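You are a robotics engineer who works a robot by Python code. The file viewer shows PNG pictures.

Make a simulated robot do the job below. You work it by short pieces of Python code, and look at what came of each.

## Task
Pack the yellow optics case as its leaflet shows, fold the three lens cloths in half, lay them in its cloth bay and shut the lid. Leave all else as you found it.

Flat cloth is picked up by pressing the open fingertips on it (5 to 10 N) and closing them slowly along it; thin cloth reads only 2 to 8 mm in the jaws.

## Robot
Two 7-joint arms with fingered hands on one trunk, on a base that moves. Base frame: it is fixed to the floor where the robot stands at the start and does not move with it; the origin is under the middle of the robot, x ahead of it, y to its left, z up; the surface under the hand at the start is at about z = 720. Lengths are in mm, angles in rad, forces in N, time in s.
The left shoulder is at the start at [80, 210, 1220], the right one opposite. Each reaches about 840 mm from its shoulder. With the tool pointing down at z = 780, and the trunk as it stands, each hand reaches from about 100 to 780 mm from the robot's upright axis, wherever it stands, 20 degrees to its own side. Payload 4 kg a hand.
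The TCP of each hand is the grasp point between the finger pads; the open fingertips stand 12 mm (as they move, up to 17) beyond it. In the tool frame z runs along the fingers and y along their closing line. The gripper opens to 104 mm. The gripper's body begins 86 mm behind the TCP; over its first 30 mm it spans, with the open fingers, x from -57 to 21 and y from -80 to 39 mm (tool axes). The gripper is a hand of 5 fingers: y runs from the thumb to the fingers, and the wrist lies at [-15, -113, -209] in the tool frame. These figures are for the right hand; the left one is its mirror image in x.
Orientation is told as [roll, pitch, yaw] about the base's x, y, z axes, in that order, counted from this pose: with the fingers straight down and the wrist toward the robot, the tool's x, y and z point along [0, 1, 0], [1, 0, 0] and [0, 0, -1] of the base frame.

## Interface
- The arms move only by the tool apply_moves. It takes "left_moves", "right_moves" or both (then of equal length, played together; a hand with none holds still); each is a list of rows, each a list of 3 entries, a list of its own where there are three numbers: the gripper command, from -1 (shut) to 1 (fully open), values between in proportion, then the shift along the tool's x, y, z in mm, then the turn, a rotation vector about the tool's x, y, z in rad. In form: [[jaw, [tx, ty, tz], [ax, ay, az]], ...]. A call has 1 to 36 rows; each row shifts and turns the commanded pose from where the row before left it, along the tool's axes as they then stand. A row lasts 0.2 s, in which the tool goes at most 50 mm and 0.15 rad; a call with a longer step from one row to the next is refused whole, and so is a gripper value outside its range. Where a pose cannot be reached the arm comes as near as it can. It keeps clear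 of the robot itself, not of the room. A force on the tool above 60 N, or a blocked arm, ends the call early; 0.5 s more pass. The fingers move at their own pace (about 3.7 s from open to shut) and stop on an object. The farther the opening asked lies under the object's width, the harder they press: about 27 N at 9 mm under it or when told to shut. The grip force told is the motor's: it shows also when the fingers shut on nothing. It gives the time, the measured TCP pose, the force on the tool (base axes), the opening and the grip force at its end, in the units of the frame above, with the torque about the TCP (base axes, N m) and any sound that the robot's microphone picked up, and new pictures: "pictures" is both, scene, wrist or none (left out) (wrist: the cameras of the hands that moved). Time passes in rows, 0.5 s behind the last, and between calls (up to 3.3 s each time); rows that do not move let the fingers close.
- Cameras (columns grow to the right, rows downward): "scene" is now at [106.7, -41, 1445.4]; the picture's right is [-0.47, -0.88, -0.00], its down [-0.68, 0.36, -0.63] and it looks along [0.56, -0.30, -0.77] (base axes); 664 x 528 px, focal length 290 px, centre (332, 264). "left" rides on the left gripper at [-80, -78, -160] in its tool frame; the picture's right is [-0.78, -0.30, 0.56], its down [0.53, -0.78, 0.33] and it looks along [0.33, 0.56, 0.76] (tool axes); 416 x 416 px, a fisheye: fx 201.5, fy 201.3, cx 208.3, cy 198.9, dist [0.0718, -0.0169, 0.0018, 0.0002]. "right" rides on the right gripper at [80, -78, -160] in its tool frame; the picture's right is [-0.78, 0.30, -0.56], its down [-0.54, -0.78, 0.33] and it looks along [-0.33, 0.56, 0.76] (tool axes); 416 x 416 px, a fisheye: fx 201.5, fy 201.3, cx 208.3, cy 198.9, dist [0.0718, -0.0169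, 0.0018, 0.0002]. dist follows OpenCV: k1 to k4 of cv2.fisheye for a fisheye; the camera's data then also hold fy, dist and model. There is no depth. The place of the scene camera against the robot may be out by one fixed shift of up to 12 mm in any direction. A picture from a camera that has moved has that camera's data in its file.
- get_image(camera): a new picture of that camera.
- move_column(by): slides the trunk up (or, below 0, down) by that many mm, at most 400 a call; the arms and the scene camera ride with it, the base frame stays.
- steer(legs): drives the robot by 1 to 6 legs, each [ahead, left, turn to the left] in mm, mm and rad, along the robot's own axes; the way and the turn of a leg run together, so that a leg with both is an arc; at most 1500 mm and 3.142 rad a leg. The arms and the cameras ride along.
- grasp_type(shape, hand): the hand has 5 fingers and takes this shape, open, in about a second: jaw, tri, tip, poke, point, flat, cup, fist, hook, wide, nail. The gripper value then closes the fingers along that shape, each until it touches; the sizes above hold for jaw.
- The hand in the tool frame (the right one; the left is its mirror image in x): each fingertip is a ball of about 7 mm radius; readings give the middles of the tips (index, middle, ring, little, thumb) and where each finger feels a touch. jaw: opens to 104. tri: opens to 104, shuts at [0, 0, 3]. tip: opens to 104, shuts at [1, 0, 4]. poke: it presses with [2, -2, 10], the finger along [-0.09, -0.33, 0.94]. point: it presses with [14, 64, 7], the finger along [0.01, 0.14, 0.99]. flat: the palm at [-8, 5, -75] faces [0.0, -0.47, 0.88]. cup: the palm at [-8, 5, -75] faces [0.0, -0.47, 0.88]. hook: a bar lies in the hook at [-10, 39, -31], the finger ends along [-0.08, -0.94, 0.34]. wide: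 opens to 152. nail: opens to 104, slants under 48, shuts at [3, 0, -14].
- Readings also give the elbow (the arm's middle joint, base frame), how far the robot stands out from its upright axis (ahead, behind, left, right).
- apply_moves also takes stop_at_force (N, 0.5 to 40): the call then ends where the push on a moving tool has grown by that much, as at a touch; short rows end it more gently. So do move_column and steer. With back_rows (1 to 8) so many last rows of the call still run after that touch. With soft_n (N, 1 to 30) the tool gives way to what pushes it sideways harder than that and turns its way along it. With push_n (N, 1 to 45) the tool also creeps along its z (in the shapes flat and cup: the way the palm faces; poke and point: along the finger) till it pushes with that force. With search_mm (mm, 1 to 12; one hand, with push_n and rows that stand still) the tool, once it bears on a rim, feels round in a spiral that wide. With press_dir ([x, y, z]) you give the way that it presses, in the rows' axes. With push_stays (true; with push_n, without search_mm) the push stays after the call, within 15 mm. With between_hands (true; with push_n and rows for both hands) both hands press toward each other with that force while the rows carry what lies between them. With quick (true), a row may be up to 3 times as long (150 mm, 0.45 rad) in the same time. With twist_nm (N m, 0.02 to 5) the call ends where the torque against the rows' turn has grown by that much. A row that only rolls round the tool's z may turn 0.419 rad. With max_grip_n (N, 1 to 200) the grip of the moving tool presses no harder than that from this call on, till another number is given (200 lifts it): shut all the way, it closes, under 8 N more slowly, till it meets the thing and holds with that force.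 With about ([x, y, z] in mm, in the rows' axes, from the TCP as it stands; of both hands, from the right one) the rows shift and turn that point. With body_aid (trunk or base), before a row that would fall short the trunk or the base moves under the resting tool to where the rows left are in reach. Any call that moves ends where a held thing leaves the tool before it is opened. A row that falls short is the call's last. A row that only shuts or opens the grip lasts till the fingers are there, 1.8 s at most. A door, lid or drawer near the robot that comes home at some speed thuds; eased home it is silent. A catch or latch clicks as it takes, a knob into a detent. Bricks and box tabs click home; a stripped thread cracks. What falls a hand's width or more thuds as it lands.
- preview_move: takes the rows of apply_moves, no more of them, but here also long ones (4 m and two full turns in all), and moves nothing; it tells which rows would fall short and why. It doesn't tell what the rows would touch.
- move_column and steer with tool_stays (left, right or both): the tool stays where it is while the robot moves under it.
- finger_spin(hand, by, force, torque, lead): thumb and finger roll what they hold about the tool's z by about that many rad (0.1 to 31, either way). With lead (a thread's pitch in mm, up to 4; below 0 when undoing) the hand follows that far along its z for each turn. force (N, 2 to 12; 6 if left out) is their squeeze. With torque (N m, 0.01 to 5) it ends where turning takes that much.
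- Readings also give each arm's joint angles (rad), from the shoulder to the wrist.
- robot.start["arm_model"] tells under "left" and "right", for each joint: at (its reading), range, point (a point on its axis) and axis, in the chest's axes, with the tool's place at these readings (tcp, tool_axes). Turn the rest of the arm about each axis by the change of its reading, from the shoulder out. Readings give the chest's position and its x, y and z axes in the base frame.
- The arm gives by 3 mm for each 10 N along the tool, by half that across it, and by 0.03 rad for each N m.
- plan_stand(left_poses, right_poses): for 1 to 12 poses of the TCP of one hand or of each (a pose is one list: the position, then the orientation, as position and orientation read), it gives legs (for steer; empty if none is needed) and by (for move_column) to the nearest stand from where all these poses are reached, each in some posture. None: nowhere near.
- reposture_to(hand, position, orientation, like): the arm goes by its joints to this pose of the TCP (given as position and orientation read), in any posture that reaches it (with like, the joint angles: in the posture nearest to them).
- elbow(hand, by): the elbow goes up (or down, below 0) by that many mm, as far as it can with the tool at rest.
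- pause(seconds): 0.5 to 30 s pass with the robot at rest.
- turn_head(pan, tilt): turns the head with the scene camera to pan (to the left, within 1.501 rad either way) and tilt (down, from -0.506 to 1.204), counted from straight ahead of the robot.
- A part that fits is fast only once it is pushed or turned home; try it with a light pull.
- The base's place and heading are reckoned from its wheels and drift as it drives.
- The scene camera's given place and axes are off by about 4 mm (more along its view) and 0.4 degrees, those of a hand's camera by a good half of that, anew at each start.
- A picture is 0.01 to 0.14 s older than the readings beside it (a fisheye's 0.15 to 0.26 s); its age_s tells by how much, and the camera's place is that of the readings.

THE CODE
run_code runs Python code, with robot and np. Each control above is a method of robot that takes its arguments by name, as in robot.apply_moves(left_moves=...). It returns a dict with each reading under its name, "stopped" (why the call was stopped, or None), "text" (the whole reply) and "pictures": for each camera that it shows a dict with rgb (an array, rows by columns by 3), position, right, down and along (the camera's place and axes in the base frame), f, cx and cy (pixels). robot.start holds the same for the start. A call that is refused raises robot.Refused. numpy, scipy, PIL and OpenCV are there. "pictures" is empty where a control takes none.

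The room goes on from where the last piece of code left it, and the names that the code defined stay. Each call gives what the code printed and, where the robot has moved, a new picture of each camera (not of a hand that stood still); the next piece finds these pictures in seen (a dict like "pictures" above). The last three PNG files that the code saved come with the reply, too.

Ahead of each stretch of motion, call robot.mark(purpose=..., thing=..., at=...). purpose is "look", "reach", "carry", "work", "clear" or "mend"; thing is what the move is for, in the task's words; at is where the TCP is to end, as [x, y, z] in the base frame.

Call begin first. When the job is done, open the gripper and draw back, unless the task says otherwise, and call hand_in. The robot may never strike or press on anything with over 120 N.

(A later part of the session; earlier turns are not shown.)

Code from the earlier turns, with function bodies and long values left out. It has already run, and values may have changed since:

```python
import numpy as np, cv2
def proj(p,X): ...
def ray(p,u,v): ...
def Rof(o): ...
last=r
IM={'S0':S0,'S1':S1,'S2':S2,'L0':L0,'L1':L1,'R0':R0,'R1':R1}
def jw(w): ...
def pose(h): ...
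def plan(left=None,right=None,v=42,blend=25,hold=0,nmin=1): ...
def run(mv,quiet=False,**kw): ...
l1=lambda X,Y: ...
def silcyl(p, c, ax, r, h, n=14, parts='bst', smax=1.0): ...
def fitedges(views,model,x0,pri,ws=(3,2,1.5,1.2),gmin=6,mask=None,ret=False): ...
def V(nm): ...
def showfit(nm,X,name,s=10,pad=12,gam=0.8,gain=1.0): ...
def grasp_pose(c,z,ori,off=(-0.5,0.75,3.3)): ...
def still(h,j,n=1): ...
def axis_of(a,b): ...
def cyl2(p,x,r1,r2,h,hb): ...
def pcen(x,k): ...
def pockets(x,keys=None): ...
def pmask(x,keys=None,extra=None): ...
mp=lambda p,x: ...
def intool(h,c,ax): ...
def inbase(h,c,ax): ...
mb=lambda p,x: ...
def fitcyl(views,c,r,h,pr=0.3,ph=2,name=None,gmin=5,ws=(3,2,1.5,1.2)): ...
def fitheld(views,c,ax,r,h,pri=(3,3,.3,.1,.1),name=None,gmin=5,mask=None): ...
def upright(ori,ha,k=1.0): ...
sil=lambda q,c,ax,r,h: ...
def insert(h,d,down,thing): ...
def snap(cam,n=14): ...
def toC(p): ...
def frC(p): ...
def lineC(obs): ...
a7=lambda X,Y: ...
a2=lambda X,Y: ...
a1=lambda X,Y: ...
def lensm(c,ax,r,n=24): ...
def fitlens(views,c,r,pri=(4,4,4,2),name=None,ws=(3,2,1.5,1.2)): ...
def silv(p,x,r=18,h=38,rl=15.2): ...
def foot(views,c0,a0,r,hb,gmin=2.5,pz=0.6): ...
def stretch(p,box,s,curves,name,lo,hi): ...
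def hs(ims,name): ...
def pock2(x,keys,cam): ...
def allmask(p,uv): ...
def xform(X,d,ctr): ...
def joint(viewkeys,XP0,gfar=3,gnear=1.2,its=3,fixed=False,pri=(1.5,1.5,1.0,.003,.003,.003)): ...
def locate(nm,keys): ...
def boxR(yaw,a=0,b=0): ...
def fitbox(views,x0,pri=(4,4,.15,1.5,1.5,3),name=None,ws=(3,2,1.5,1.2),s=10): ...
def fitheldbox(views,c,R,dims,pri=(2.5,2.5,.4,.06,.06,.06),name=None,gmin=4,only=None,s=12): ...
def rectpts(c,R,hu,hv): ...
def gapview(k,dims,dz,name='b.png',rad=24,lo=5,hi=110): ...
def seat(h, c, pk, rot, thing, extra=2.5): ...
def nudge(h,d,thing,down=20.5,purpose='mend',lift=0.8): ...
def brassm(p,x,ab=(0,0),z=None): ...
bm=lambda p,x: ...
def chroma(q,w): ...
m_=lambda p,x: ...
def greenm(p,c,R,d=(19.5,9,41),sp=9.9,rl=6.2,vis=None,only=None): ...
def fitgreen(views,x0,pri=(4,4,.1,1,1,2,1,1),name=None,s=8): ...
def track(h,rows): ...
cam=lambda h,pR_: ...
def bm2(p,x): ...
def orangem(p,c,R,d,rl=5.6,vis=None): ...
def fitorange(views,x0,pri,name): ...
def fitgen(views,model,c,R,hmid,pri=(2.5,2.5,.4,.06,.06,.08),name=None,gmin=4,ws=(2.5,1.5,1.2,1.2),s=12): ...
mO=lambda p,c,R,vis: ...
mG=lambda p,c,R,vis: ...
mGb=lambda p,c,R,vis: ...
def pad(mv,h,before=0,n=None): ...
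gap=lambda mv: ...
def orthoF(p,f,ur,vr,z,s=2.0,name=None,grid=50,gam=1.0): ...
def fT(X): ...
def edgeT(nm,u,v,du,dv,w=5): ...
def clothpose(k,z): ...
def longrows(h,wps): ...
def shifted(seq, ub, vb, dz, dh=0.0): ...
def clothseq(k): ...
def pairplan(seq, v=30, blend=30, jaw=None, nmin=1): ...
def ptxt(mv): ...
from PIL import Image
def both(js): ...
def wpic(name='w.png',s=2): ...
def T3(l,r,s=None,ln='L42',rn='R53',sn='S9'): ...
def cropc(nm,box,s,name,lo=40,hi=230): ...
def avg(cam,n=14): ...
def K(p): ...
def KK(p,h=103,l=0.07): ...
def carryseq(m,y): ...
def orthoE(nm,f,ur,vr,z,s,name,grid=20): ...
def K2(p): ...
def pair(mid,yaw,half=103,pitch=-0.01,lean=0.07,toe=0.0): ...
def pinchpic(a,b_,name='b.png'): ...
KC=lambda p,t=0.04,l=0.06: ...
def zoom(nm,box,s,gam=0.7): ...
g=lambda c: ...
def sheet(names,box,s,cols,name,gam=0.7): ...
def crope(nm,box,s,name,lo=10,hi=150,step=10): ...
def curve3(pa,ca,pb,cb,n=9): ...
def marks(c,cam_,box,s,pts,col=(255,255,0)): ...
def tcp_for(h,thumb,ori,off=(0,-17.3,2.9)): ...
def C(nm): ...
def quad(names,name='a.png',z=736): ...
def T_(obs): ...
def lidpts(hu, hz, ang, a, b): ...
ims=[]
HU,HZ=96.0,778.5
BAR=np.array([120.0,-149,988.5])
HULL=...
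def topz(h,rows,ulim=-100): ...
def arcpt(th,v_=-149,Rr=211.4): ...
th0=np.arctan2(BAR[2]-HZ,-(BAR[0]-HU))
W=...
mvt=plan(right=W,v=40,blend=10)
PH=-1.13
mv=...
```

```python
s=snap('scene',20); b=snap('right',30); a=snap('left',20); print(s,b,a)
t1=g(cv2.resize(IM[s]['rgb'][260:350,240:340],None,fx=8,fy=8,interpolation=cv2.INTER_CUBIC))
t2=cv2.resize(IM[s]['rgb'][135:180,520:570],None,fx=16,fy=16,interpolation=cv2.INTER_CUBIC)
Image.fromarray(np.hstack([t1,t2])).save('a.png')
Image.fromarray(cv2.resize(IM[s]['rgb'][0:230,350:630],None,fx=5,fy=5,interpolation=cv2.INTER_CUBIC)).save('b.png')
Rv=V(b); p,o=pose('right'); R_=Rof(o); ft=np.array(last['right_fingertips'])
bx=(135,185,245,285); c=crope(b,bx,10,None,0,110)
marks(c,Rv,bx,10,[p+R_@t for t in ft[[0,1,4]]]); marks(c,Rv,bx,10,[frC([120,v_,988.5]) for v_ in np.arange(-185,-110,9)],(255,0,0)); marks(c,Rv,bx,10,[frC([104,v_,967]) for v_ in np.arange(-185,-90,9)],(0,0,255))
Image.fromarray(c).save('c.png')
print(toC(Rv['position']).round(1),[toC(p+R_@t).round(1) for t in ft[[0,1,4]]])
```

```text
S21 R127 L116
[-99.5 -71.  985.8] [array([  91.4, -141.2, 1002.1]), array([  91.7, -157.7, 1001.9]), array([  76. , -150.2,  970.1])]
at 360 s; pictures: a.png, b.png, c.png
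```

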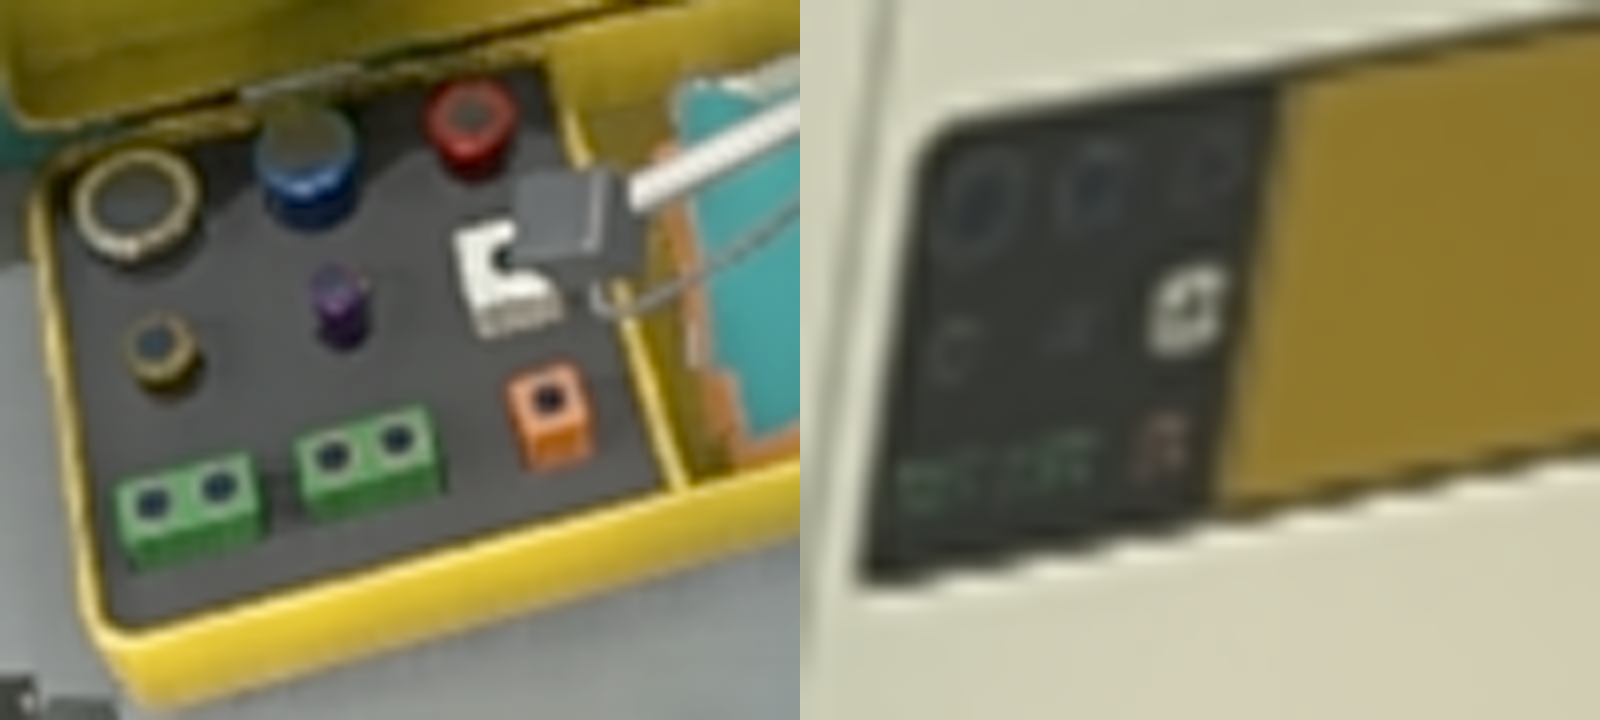

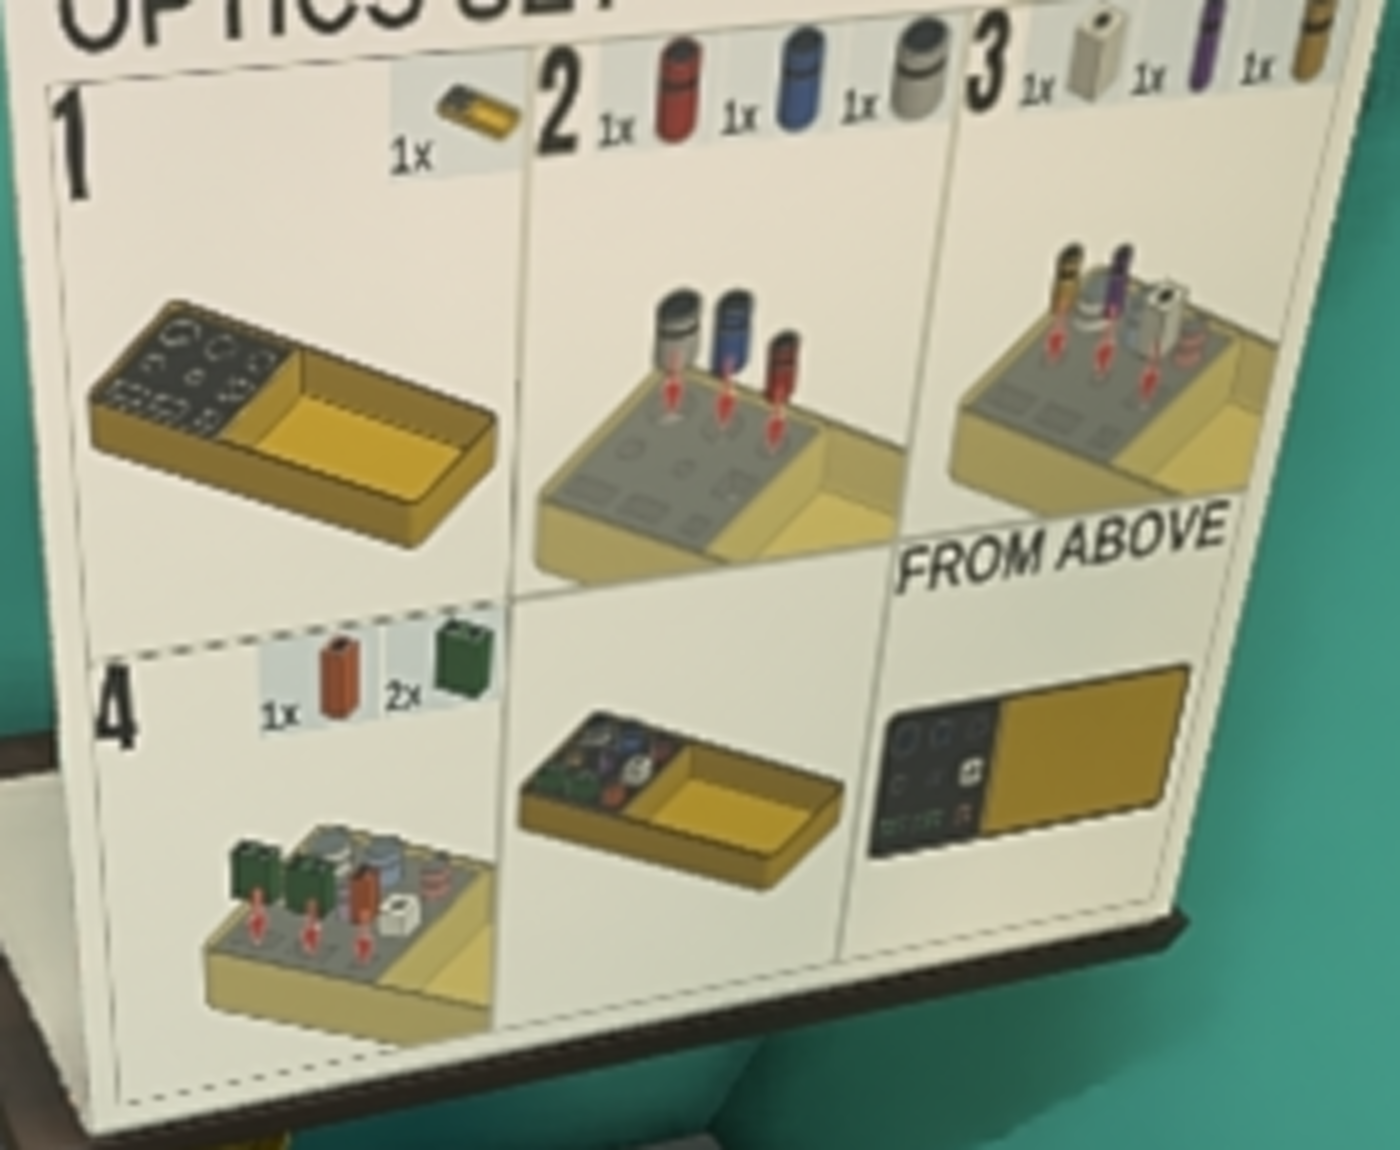

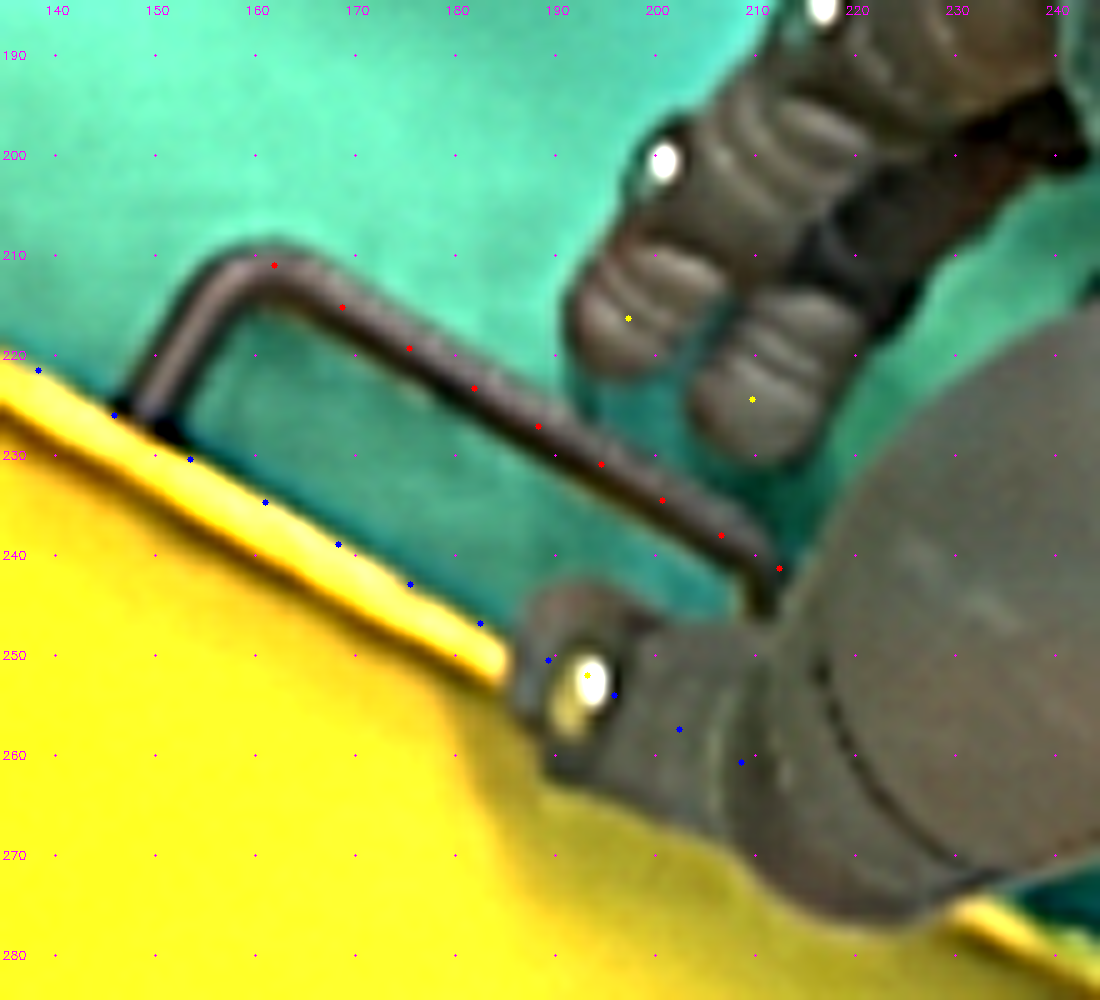

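```python
for uv in ((189,262),(207,269),(225,278),(262,160)):
    d=ray(Rv,*uv); o_=toC(Rv['position']); dd=toC(Rv['position']+d)-o_; t=(-148-o_[1])/dd[1]; print(uv,(o_+t*dd).round(1))
tp=frC([115.5,-149,993.0])
mv=plan(right=[(frC([92,-149,994]),(0,PH,0.155),jw(14)),(tp,(0,PH,0.155),jw(14))],v=8,blend=6)
print(ptxt(mv),topz('right',mv['right_moves']))
robot.mark(purpose="reach",thing="lid handle of the yellow optics case",at=tp.round().tolist())
r=run(mv,stop_at_force=6,max_grip_n=14)
b=snap('right',30); print(b)
Rv=V(b); p,o=pose('right'); R_=Rof(o); ft=np.array(last['right_fingertips']); print(ft)
bx=(135,185,245,285); c=crope(b,bx,10,None,0,110)
marks(c,Rv,bx,10,[p+R_@t for t in ft[[0,1,4]]]); marks(c,Rv,bx,10,[frC([120,v_,988.5]) for v_ in np.arange(-185,-110,9)],(255,0,0)); marks(c,Rv,bx,10,[frC([104,v_,967]) for v_ in np.arange(-185,-90,9)],(0,0,255))
Image.fromarray(c).save('c.png')
print(toC(p).round(1),[toC(p+R_@t).round(1) for t in ft[[0,1,4]]])
```

```text
(189, 262) [  67.9 -148.   961. ]
(207, 269) [  33.8 -148.   967.4]
(225, 278) [   8.1 -148.   970.8]
(262, 160) [  41.8 -148.  1069.5]
every row is in reach [1065, 1067, 1069, 1069, 1069, 1069, 1069]
t 362.1 stopped: None
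  right [ 786.6 -248.2  992.2] [-0.005, -1.129, 0.157] F [-1.2, 0.2, -1.1] w 15.7 gf 0.0 elb [269.0, -385.0, 929.0]
  >> ["right joints allow a turn about the tool's z of: [5.236, 0.0]"]
R128
[[  7.7  14.1   4. ]
 [ -9.1  14.1   4. ]
 [-24.8  -5.6 -54.3]
 [-37.   -9.2 -62.3]
 [ -0.1 -15.3   3.1]]
[ 115.5 -148.4  992.2] [array([ 125.1, -140.7, 1003.2]), array([ 125.1, -157.5, 1003.3]), array([ 111.7, -148.6,  977. ])]
at 362 s; pictures: scene, right, c.png
```

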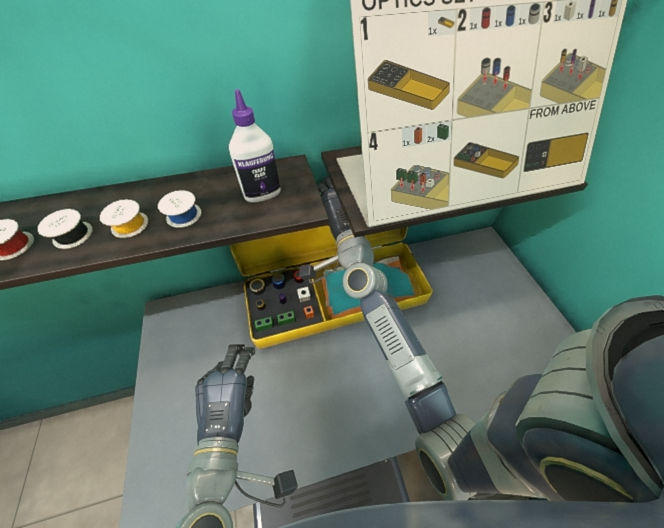

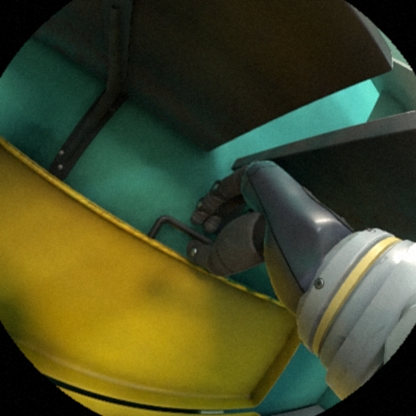

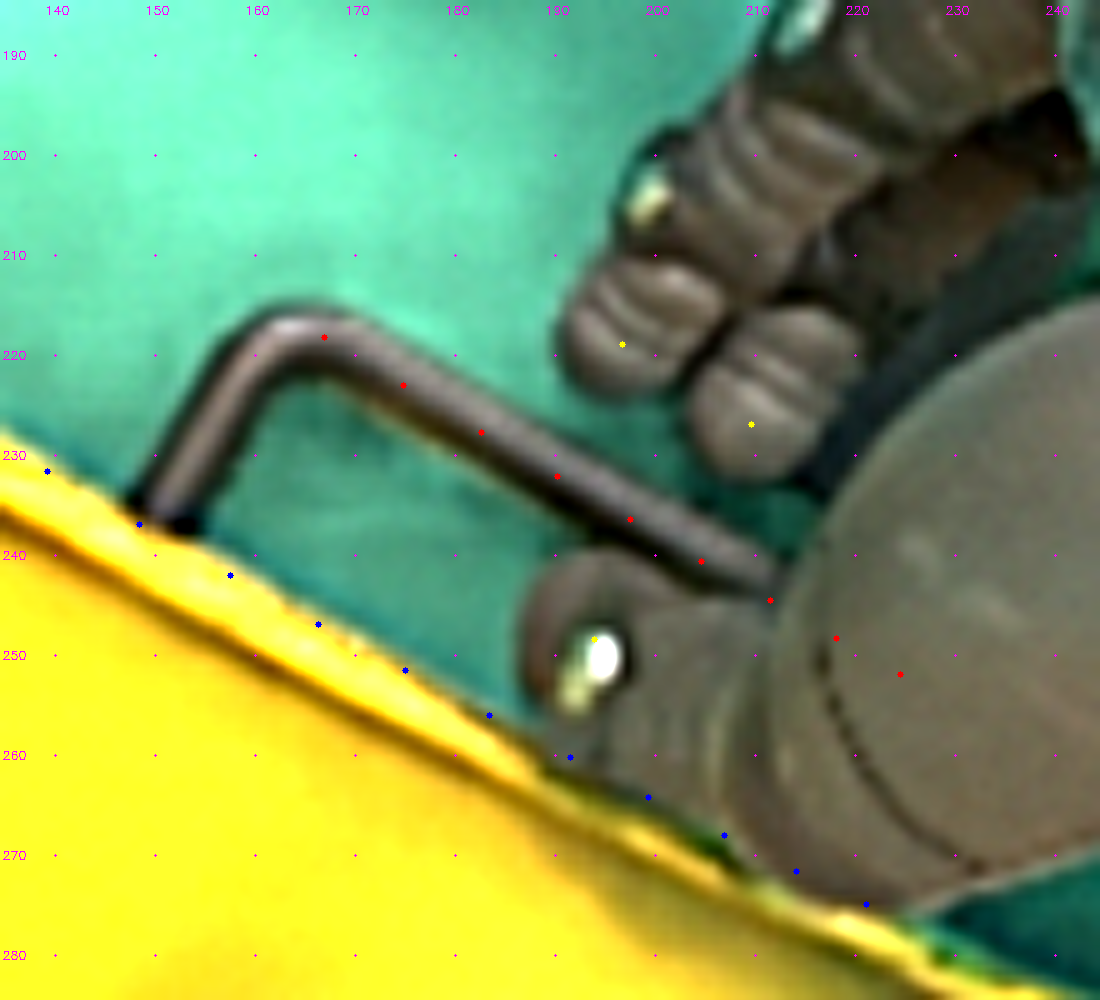

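```python
p,o=pose('right'); R_=Rof(o)
d=R_.T@(frC([118.8,-148.8,989.8])-p); print(d.round(1))
mv={'right_moves':[[jw(14),(d*0.4).tolist(),[0,0,0]],[-1,(d*0.6).tolist(),[0,0,0]],[-1,[0,0,0],[0,0,0]]]}
r=run(mv,max_grip_n=14)
b=snap('right',20); print(b)
Rv=V(b); p,o=pose('right'); R_=Rof(o); ft=np.array(last['right_fingertips']); print(ft)
bx=(135,185,245,285); c=crope(b,bx,10,None,0,110)
marks(c,Rv,bx,10,[p+R_@t for t in ft[[0,1,4]]]); marks(c,Rv,bx,10,[frC([120,v_,988.5]) for v_ in np.arange(-185,-110,9)],(255,0,0)); marks(c,Rv,bx,10,[frC([104,v_,967]) for v_ in np.arange(-185,-90,9)],(0,0,255))
Image.fromarray(c).save('c.png')
print(toC(p).round(1),[toC(p+R_@t).round(1) for t in ft[[0,1,4]]])
print([l for l in last['text'].split('\n') if l.startswith('right')])
```

```text
[-0.4 -0.7  4. ]
t 363.1 stopped: None
  right [ 790.2 -247.9  991.1] [-0.004, -1.131, 0.157] F [-2.0, -0.3, 0.5] w 5.6 gf 13.8 elb [272.0, -384.0, 929.0]
  >> ["right joints allow a turn about the tool's z of: [5.236, 0.0]"]
R129
[[  8.9   7.6   4.2]
 [ -9.6   8.1   4.1]
 [-24.4  -7.5 -56. ]
 [-36.7  -7.6 -62.7]
 [ -0.3 -10.    3.1]]
[ 119.1 -148.7  991.1] [array([ 126.1, -139.8,  996.2]), array([ 126.2, -158.3,  996.7]), array([ 117.6, -149. ,  980.7])]
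['right_position: [790.2, -247.9, 991.1]', 'right_orientation: [-0.004, -1.131, 0.157]', 'right_ft_force: [-2.0, -0.3, 0.5]', 'right_moment: [0.08, -0.33, -0.27]', 'right_grip_width: 5.6', 'right_finger_force: 13.8', 'right_shape: tri', 'right_fingertips: [[8.9, 7.6, 4.2], [-9.6, 8.1, 4.1], [-24.4, -7.5, -56.0], [-36.7, -7.6, -62.7], [-0.3, -10.0, 3.1]]', 'right_touch: [[8.3, 3.1, 4.4], [-9.1, 3.1, 4.6], -, -, [0.3, -4.4, 3.3]]', 'right_joint angles: [-0.52, 0.086, 0.349, 1.585, 0.833, 0.175, -0.883]', 'right_elbow: [272.0, -384.0, 929.0]', "right joints allow a turn about the tool's z of: [5.236, 0.0]"]
at 363 s; pictures: scene, right, c.png
```

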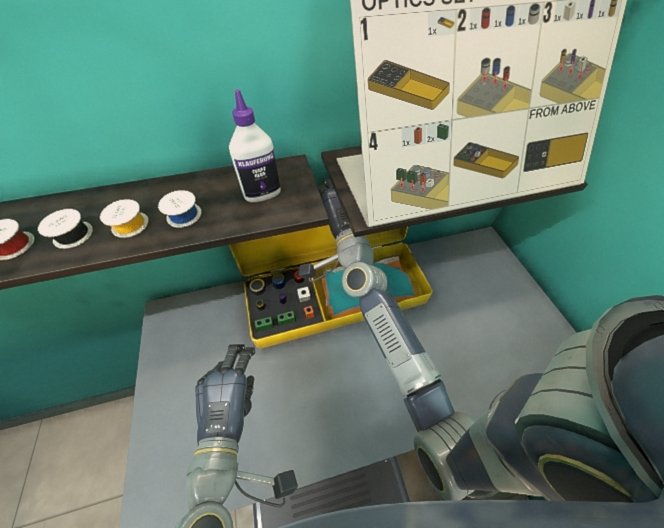

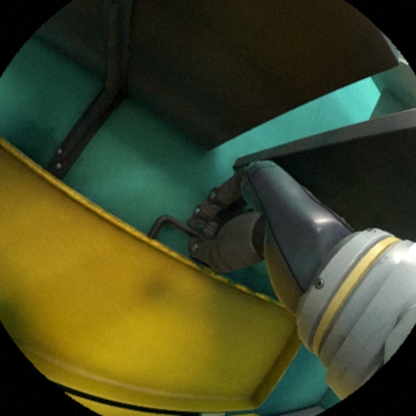

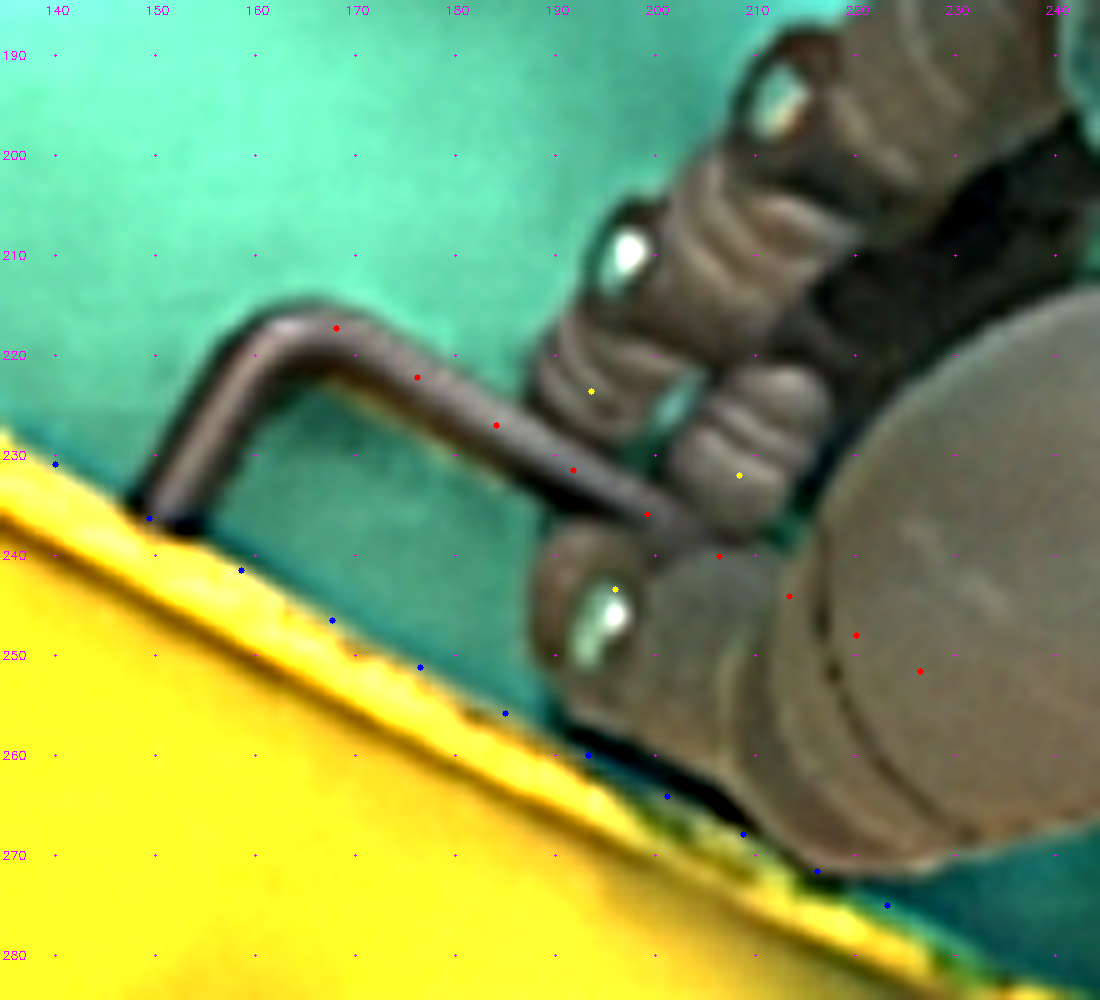

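```python
OFF=np.array([0,-0.7,3.6])
p,o=pose('right'); bar=toC(p+Rof(o)@OFF); RR_=np.hypot(bar[0]-HU,bar[2]-HZ); TH0=np.arctan2(bar[2]-HZ,-(bar[0]-HU)); VB=bar[1]
print(bar.round(1),RR_,np.degrees(TH0))
def pitch_at(th): return float(np.interp(np.degrees(th),[4,30,65,97],[-0.86,-0.98,-1.11,-1.13]))
def arcW(th_a,th_b,dR=0.0,n=12,off=OFF):
    W=[]
    for i,th in enumerate(np.linspace(th_a,th_b,n+1)[1:]):
        ori=(0,pitch_at(th),0.156); Rr=RR_+dR*(i+1)/n
        W.append((frC([HU-Rr*np.cos(th),VB,HZ+Rr*np.sin(th)])-Rof(ori)@off,ori,-1))
    return W
mvt=plan(right=arcW(TH0,np.radians(4),n=30),v=30,blend=0); print(ptxt(mvt),topz('right',mvt['right_moves']))
W=arcW(TH0,np.radians(57))
mv=plan(right=W,v=17,blend=0); print(len(mv['right_moves']))
robot.mark(purpose="work",thing="lid of the yellow optics case",at=arcW(TH0,np.radians(4))[-1][0].round().tolist())
def rep():
    p,o=pose('right'); bar=toC(p+Rof(o)@OFF)
    print('bar',bar.round(1),'R',round(np.hypot(bar[0]-HU,bar[2]-HZ),1),'deg',round(np.degrees(np.arctan2(bar[2]-HZ,-(bar[0]-HU))),1),[l for l in last['text'].split('\n') if l.startswith(('right_touch','right_fingertips','sound','right_moment'))])
if 'every row' in ptxt(mvt):
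    r=run(mv); rep()
    a,b=wpic()
```

```text
[ 122.  -148.7  988.9] 212.03836119134093 97.05290999304049
every row is in reach [1068, 1068, 1067, 1061, 1051, 1040, 1025, 994, 0, 0, 0, 0, 0, 0]
11
t 365.7 stopped: None
  right [ 648.2 -270.3  960.5] [0.007, -1.086, 0.155] F [-2.5, 0.5, 3.1] w 4.5 gf 4.5 elb [167.0, -491.0, 965.0]
  >> ["right joints allow a turn about the tool's z of: [2.967, -2.094]"]
bar [ -21.8 -148.9  958.2] R 214.9 deg 56.7 ['right_moment: [0.14, -0.34, -0.33]', 'right_fingertips: [[7.4, 6.9, 3.4], [-8.3, 6.4, 2.5], [-25.5, -5.8, -59.9], [-37.4, -7.2, -65.7], [-0.3, -10.0, 3.1]]', 'right_touch: [[7.8, 1.3, 5.5], [-7.8, 1.8, 6.3], -, -, [0.5, -5.1, 6.4]]']
at 366 s; pictures: scene, right, w.png
```

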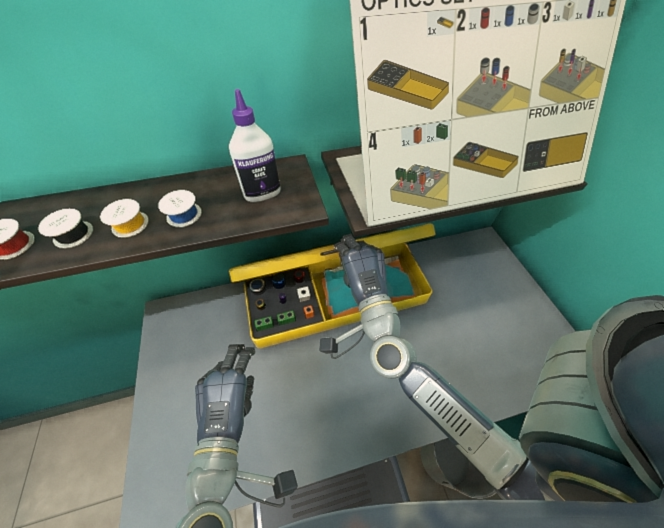

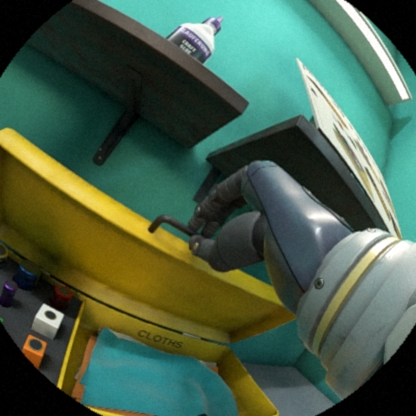

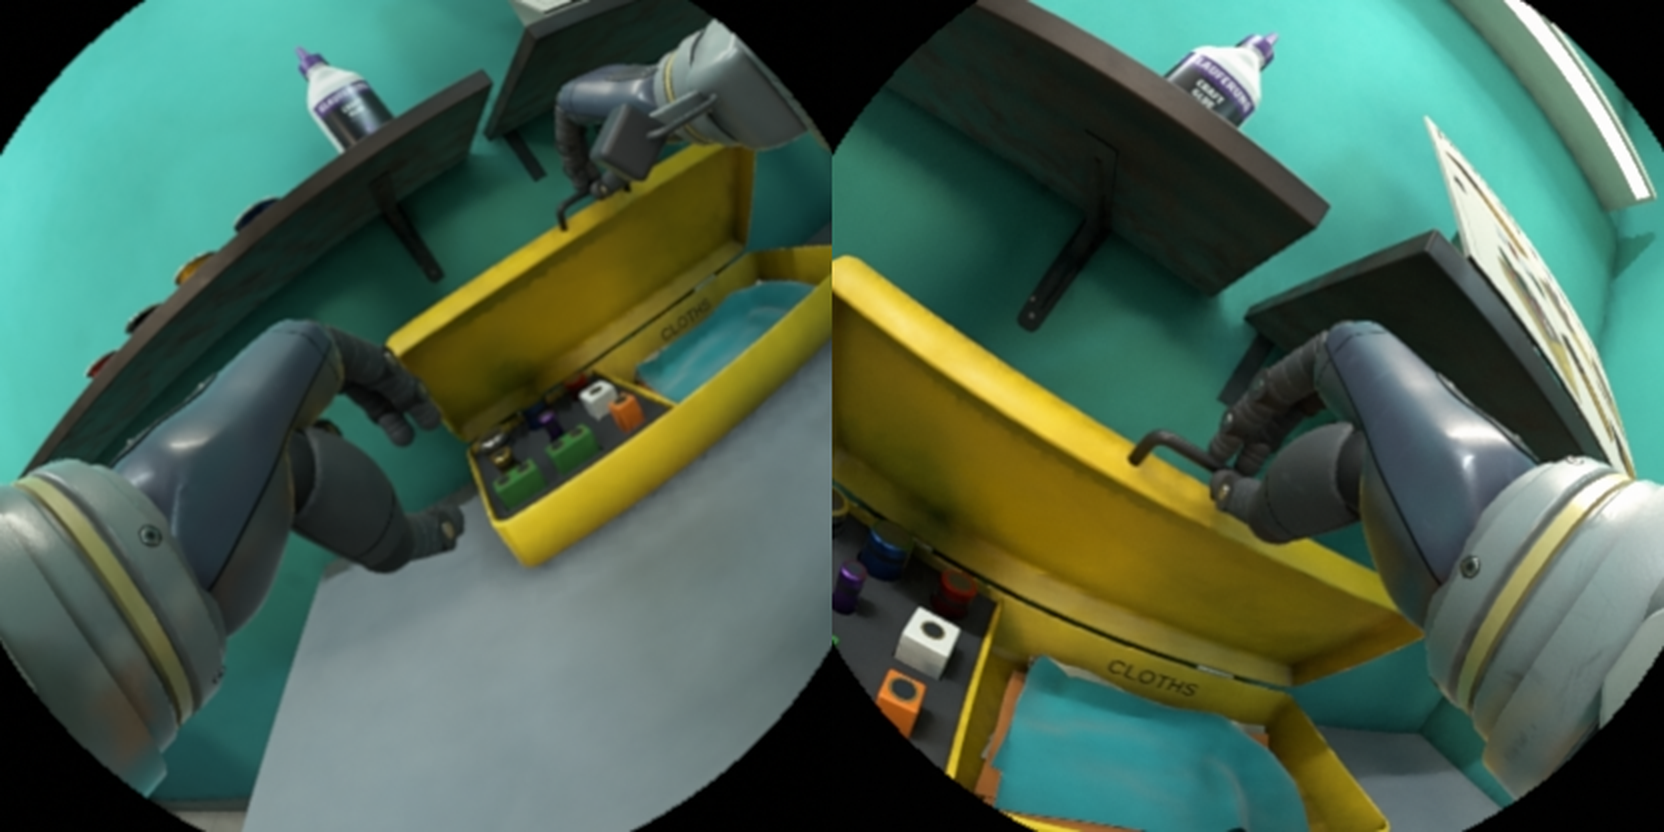

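```python
W=[]
for deg,Rr in ((55,212.0),(52,209.8),(48,208.6),(44,208.3),(40,208.3),(36,208.3),(33,208.3)):
    th=np.radians(deg); ori=(0,pitch_at(th),0.156)
    W.append((frC([HU-Rr*np.cos(th),VB,HZ+Rr*np.sin(th)])-Rof(ori)@OFF,ori,-1))
mv=plan(right=W,v=12,blend=0); print(len(mv['right_moves']),ptxt(mv))
r=run(mv); rep()
a,b=wpic()
```

```text
10 every row is in reach
t 368.3 stopped: None
  right [ 593.7 -279.1  892.5] [0.004, -0.983, 0.15] F [-0.9, -0.6, -0.4] w 2.0 gf 13.8 elb [146.0, -525.0, 990.0]
  >> ["right joints allow a turn about the tool's z of: [2.793, -2.618]"]
bar [ -77.3 -149.2  889.9] R 206.0 deg 32.7 ['right_moment: [0.05, 0.06, 0.07]', 'right_fingertips: [[8.6, 5.9, 3.9], [-7.4, 5.5, 3.7], [-25.1, -4.9, -64.1], [-37.4, -6.4, -69.0], [-0.4, -9.3, 2.3]]', 'right_touch: [[8.9, 3.5, -0.5], [-8.1, 1.7, 1.5], -, -, [-0.3, -5.7, -0.4]]']
at 368 s; pictures: scene, right, w.png
```

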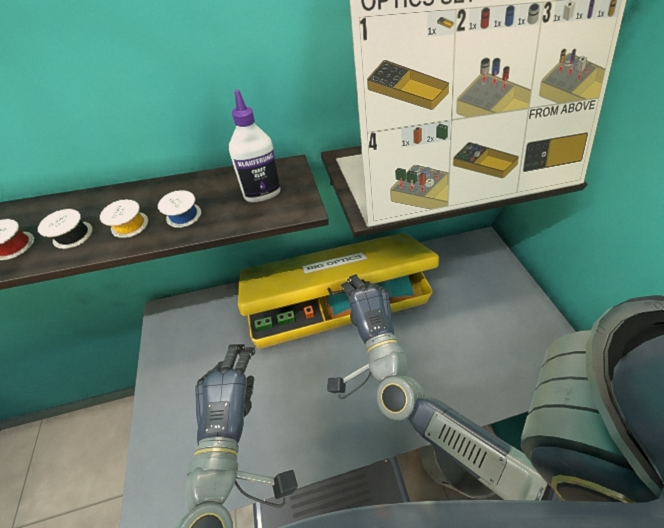

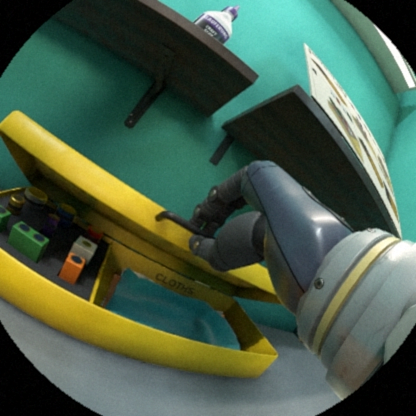

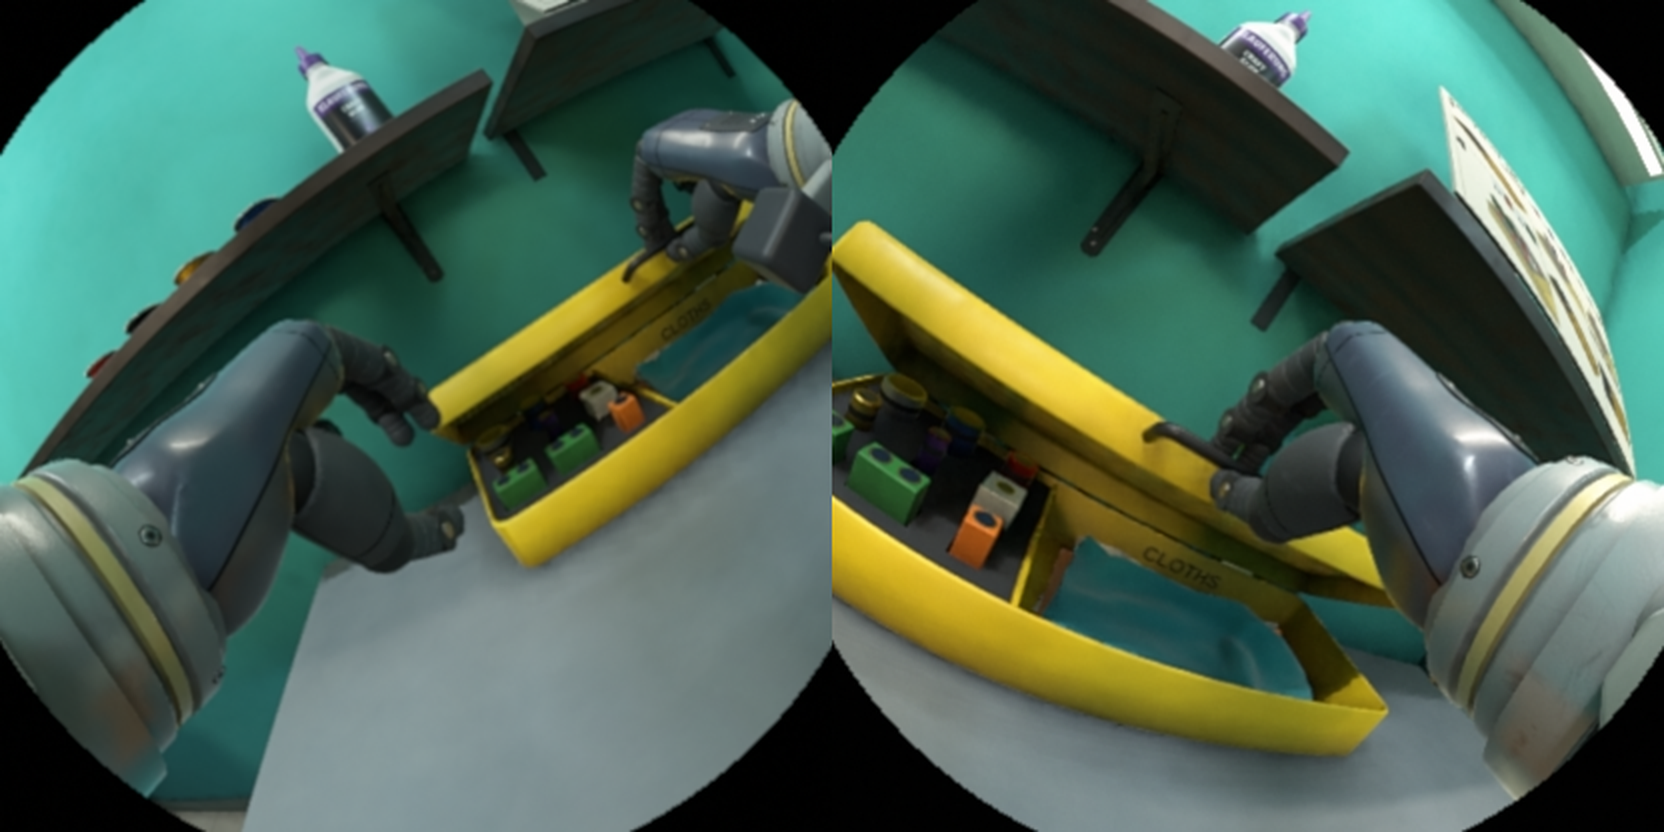

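```python
W=[]
for deg,Rr in ((30,206.6),(26,207.4),(22,208.0),(18,208.4),(14,208.7),(10,209.0),(6.8,209.2)):
    th=np.radians(deg); ori=(0,pitch_at(th),0.156)
    W.append((frC([HU-Rr*np.cos(th),VB,HZ+Rr*np.sin(th)])-Rof(ori)@OFF,ori,-1))
mv=plan(right=W,v=13,blend=0); print(len(mv['right_moves']),ptxt(mv))
r=run(mv); rep()
a,b=wpic()
```

```text
10 every row is in reach
t 370.8 stopped: None
  right [ 562.  -283.9  805.3] [0.004, -0.874, 0.152] F [6.3, 0.4, 0.3] w 1.0 gf 14.2 elb [152.0, -531.0, 991.0]
  >> ["right joints allow a turn about the tool's z of: [2.967, -4.014]"]
bar [-109.6 -149.   802.5] R 207.0 deg 6.6 ['right_moment: [-0.06, -0.12, -0.21]', 'right_fingertips: [[8.6, 5.9, 3.9], [-9.5, 7.4, 3.9], [-24.8, -5.5, -64.5], [-37.0, -5.1, -70.1], [-0.3, -8.2, 2.3]]', 'right_touch: [[9.0, 2.7, 0.3], [-9.2, 2.9, 0.4], -, -, [0.2, -4.2, -1.6]]']
at 371 s; pictures: scene, right, w.png
```

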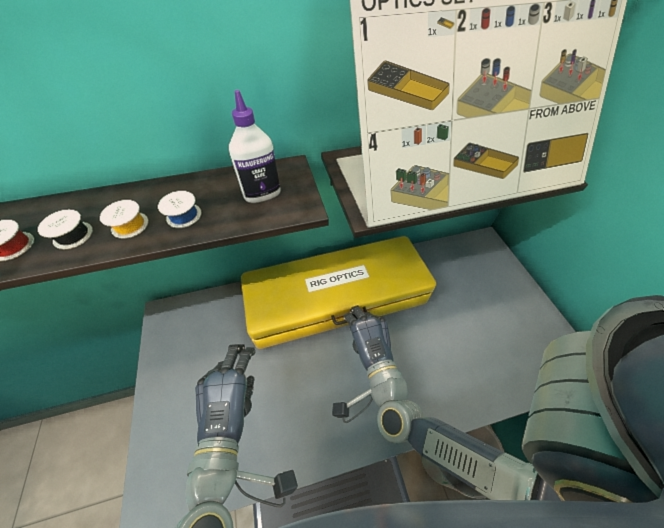

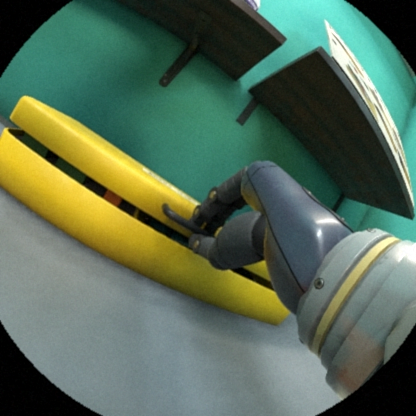

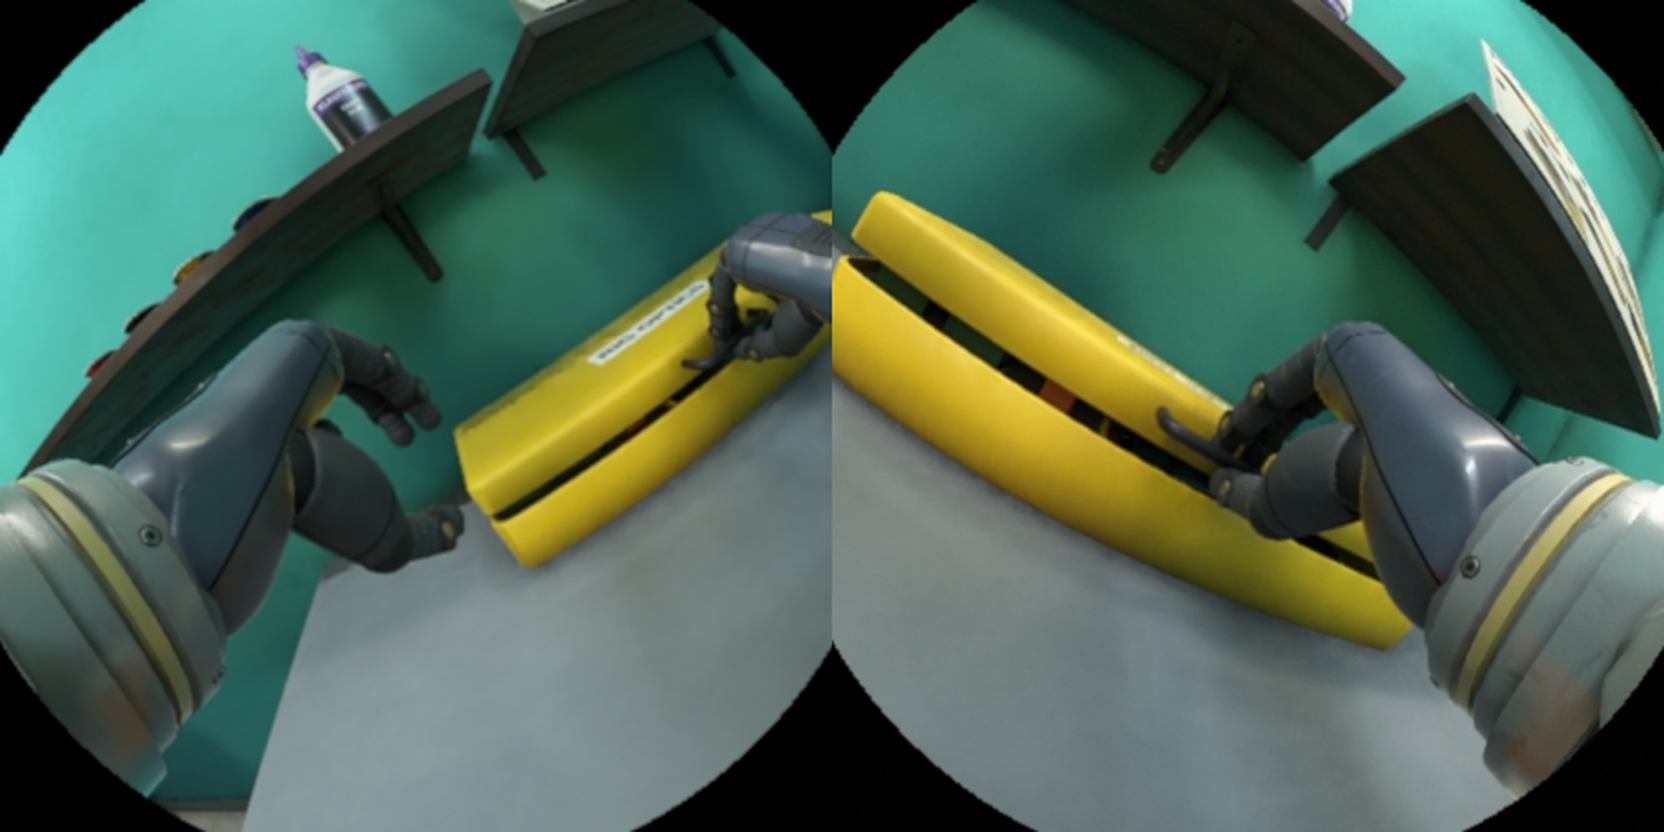

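```python
p,o=pose('right'); R_=Rof(o); CU_=frC([1,0,0])-frC([0,0,0])
steps=[CU_*0.8+np.array([0,0,-2.5])]+[CU_*0.0+np.array([0,0,-2.5])]*7
mv={'right_moves':[[-1,(R_.T@d).tolist(),[0,0,0]] for d in steps]}
r=run(mv,stop_at_force=7); rep()
a,b=wpic()
```

```text
t 372.8 stopped: None
  right [ 562.2 -283.6  787.7] [-0.004, -0.874, 0.155] F [3.5, 0.0, 2.0] w 1.8 gf 14.0 elb [158.0, -526.0, 986.0]
  >> ["right joints allow a turn about the tool's z of: [2.967, -4.189]"]
bar [-109.4 -148.8  784.9] R 205.5 deg 1.8 ['right_moment: [-0.01, 0.03, -0.37]', 'right_fingertips: [[8.6, 5.9, 3.9], [-9.8, 5.1, 3.8], [-24.8, -5.5, -64.5], [-37.0, -5.1, -70.1], [0.4, -3.4, 1.1]]', 'right_touch: [[9.1, 4.9, -4.5], [-8.8, 3.4, -2.2], -, -, [0.0, -1.1, -3.6]]']
at 373 s; pictures: scene, right, w.png
```

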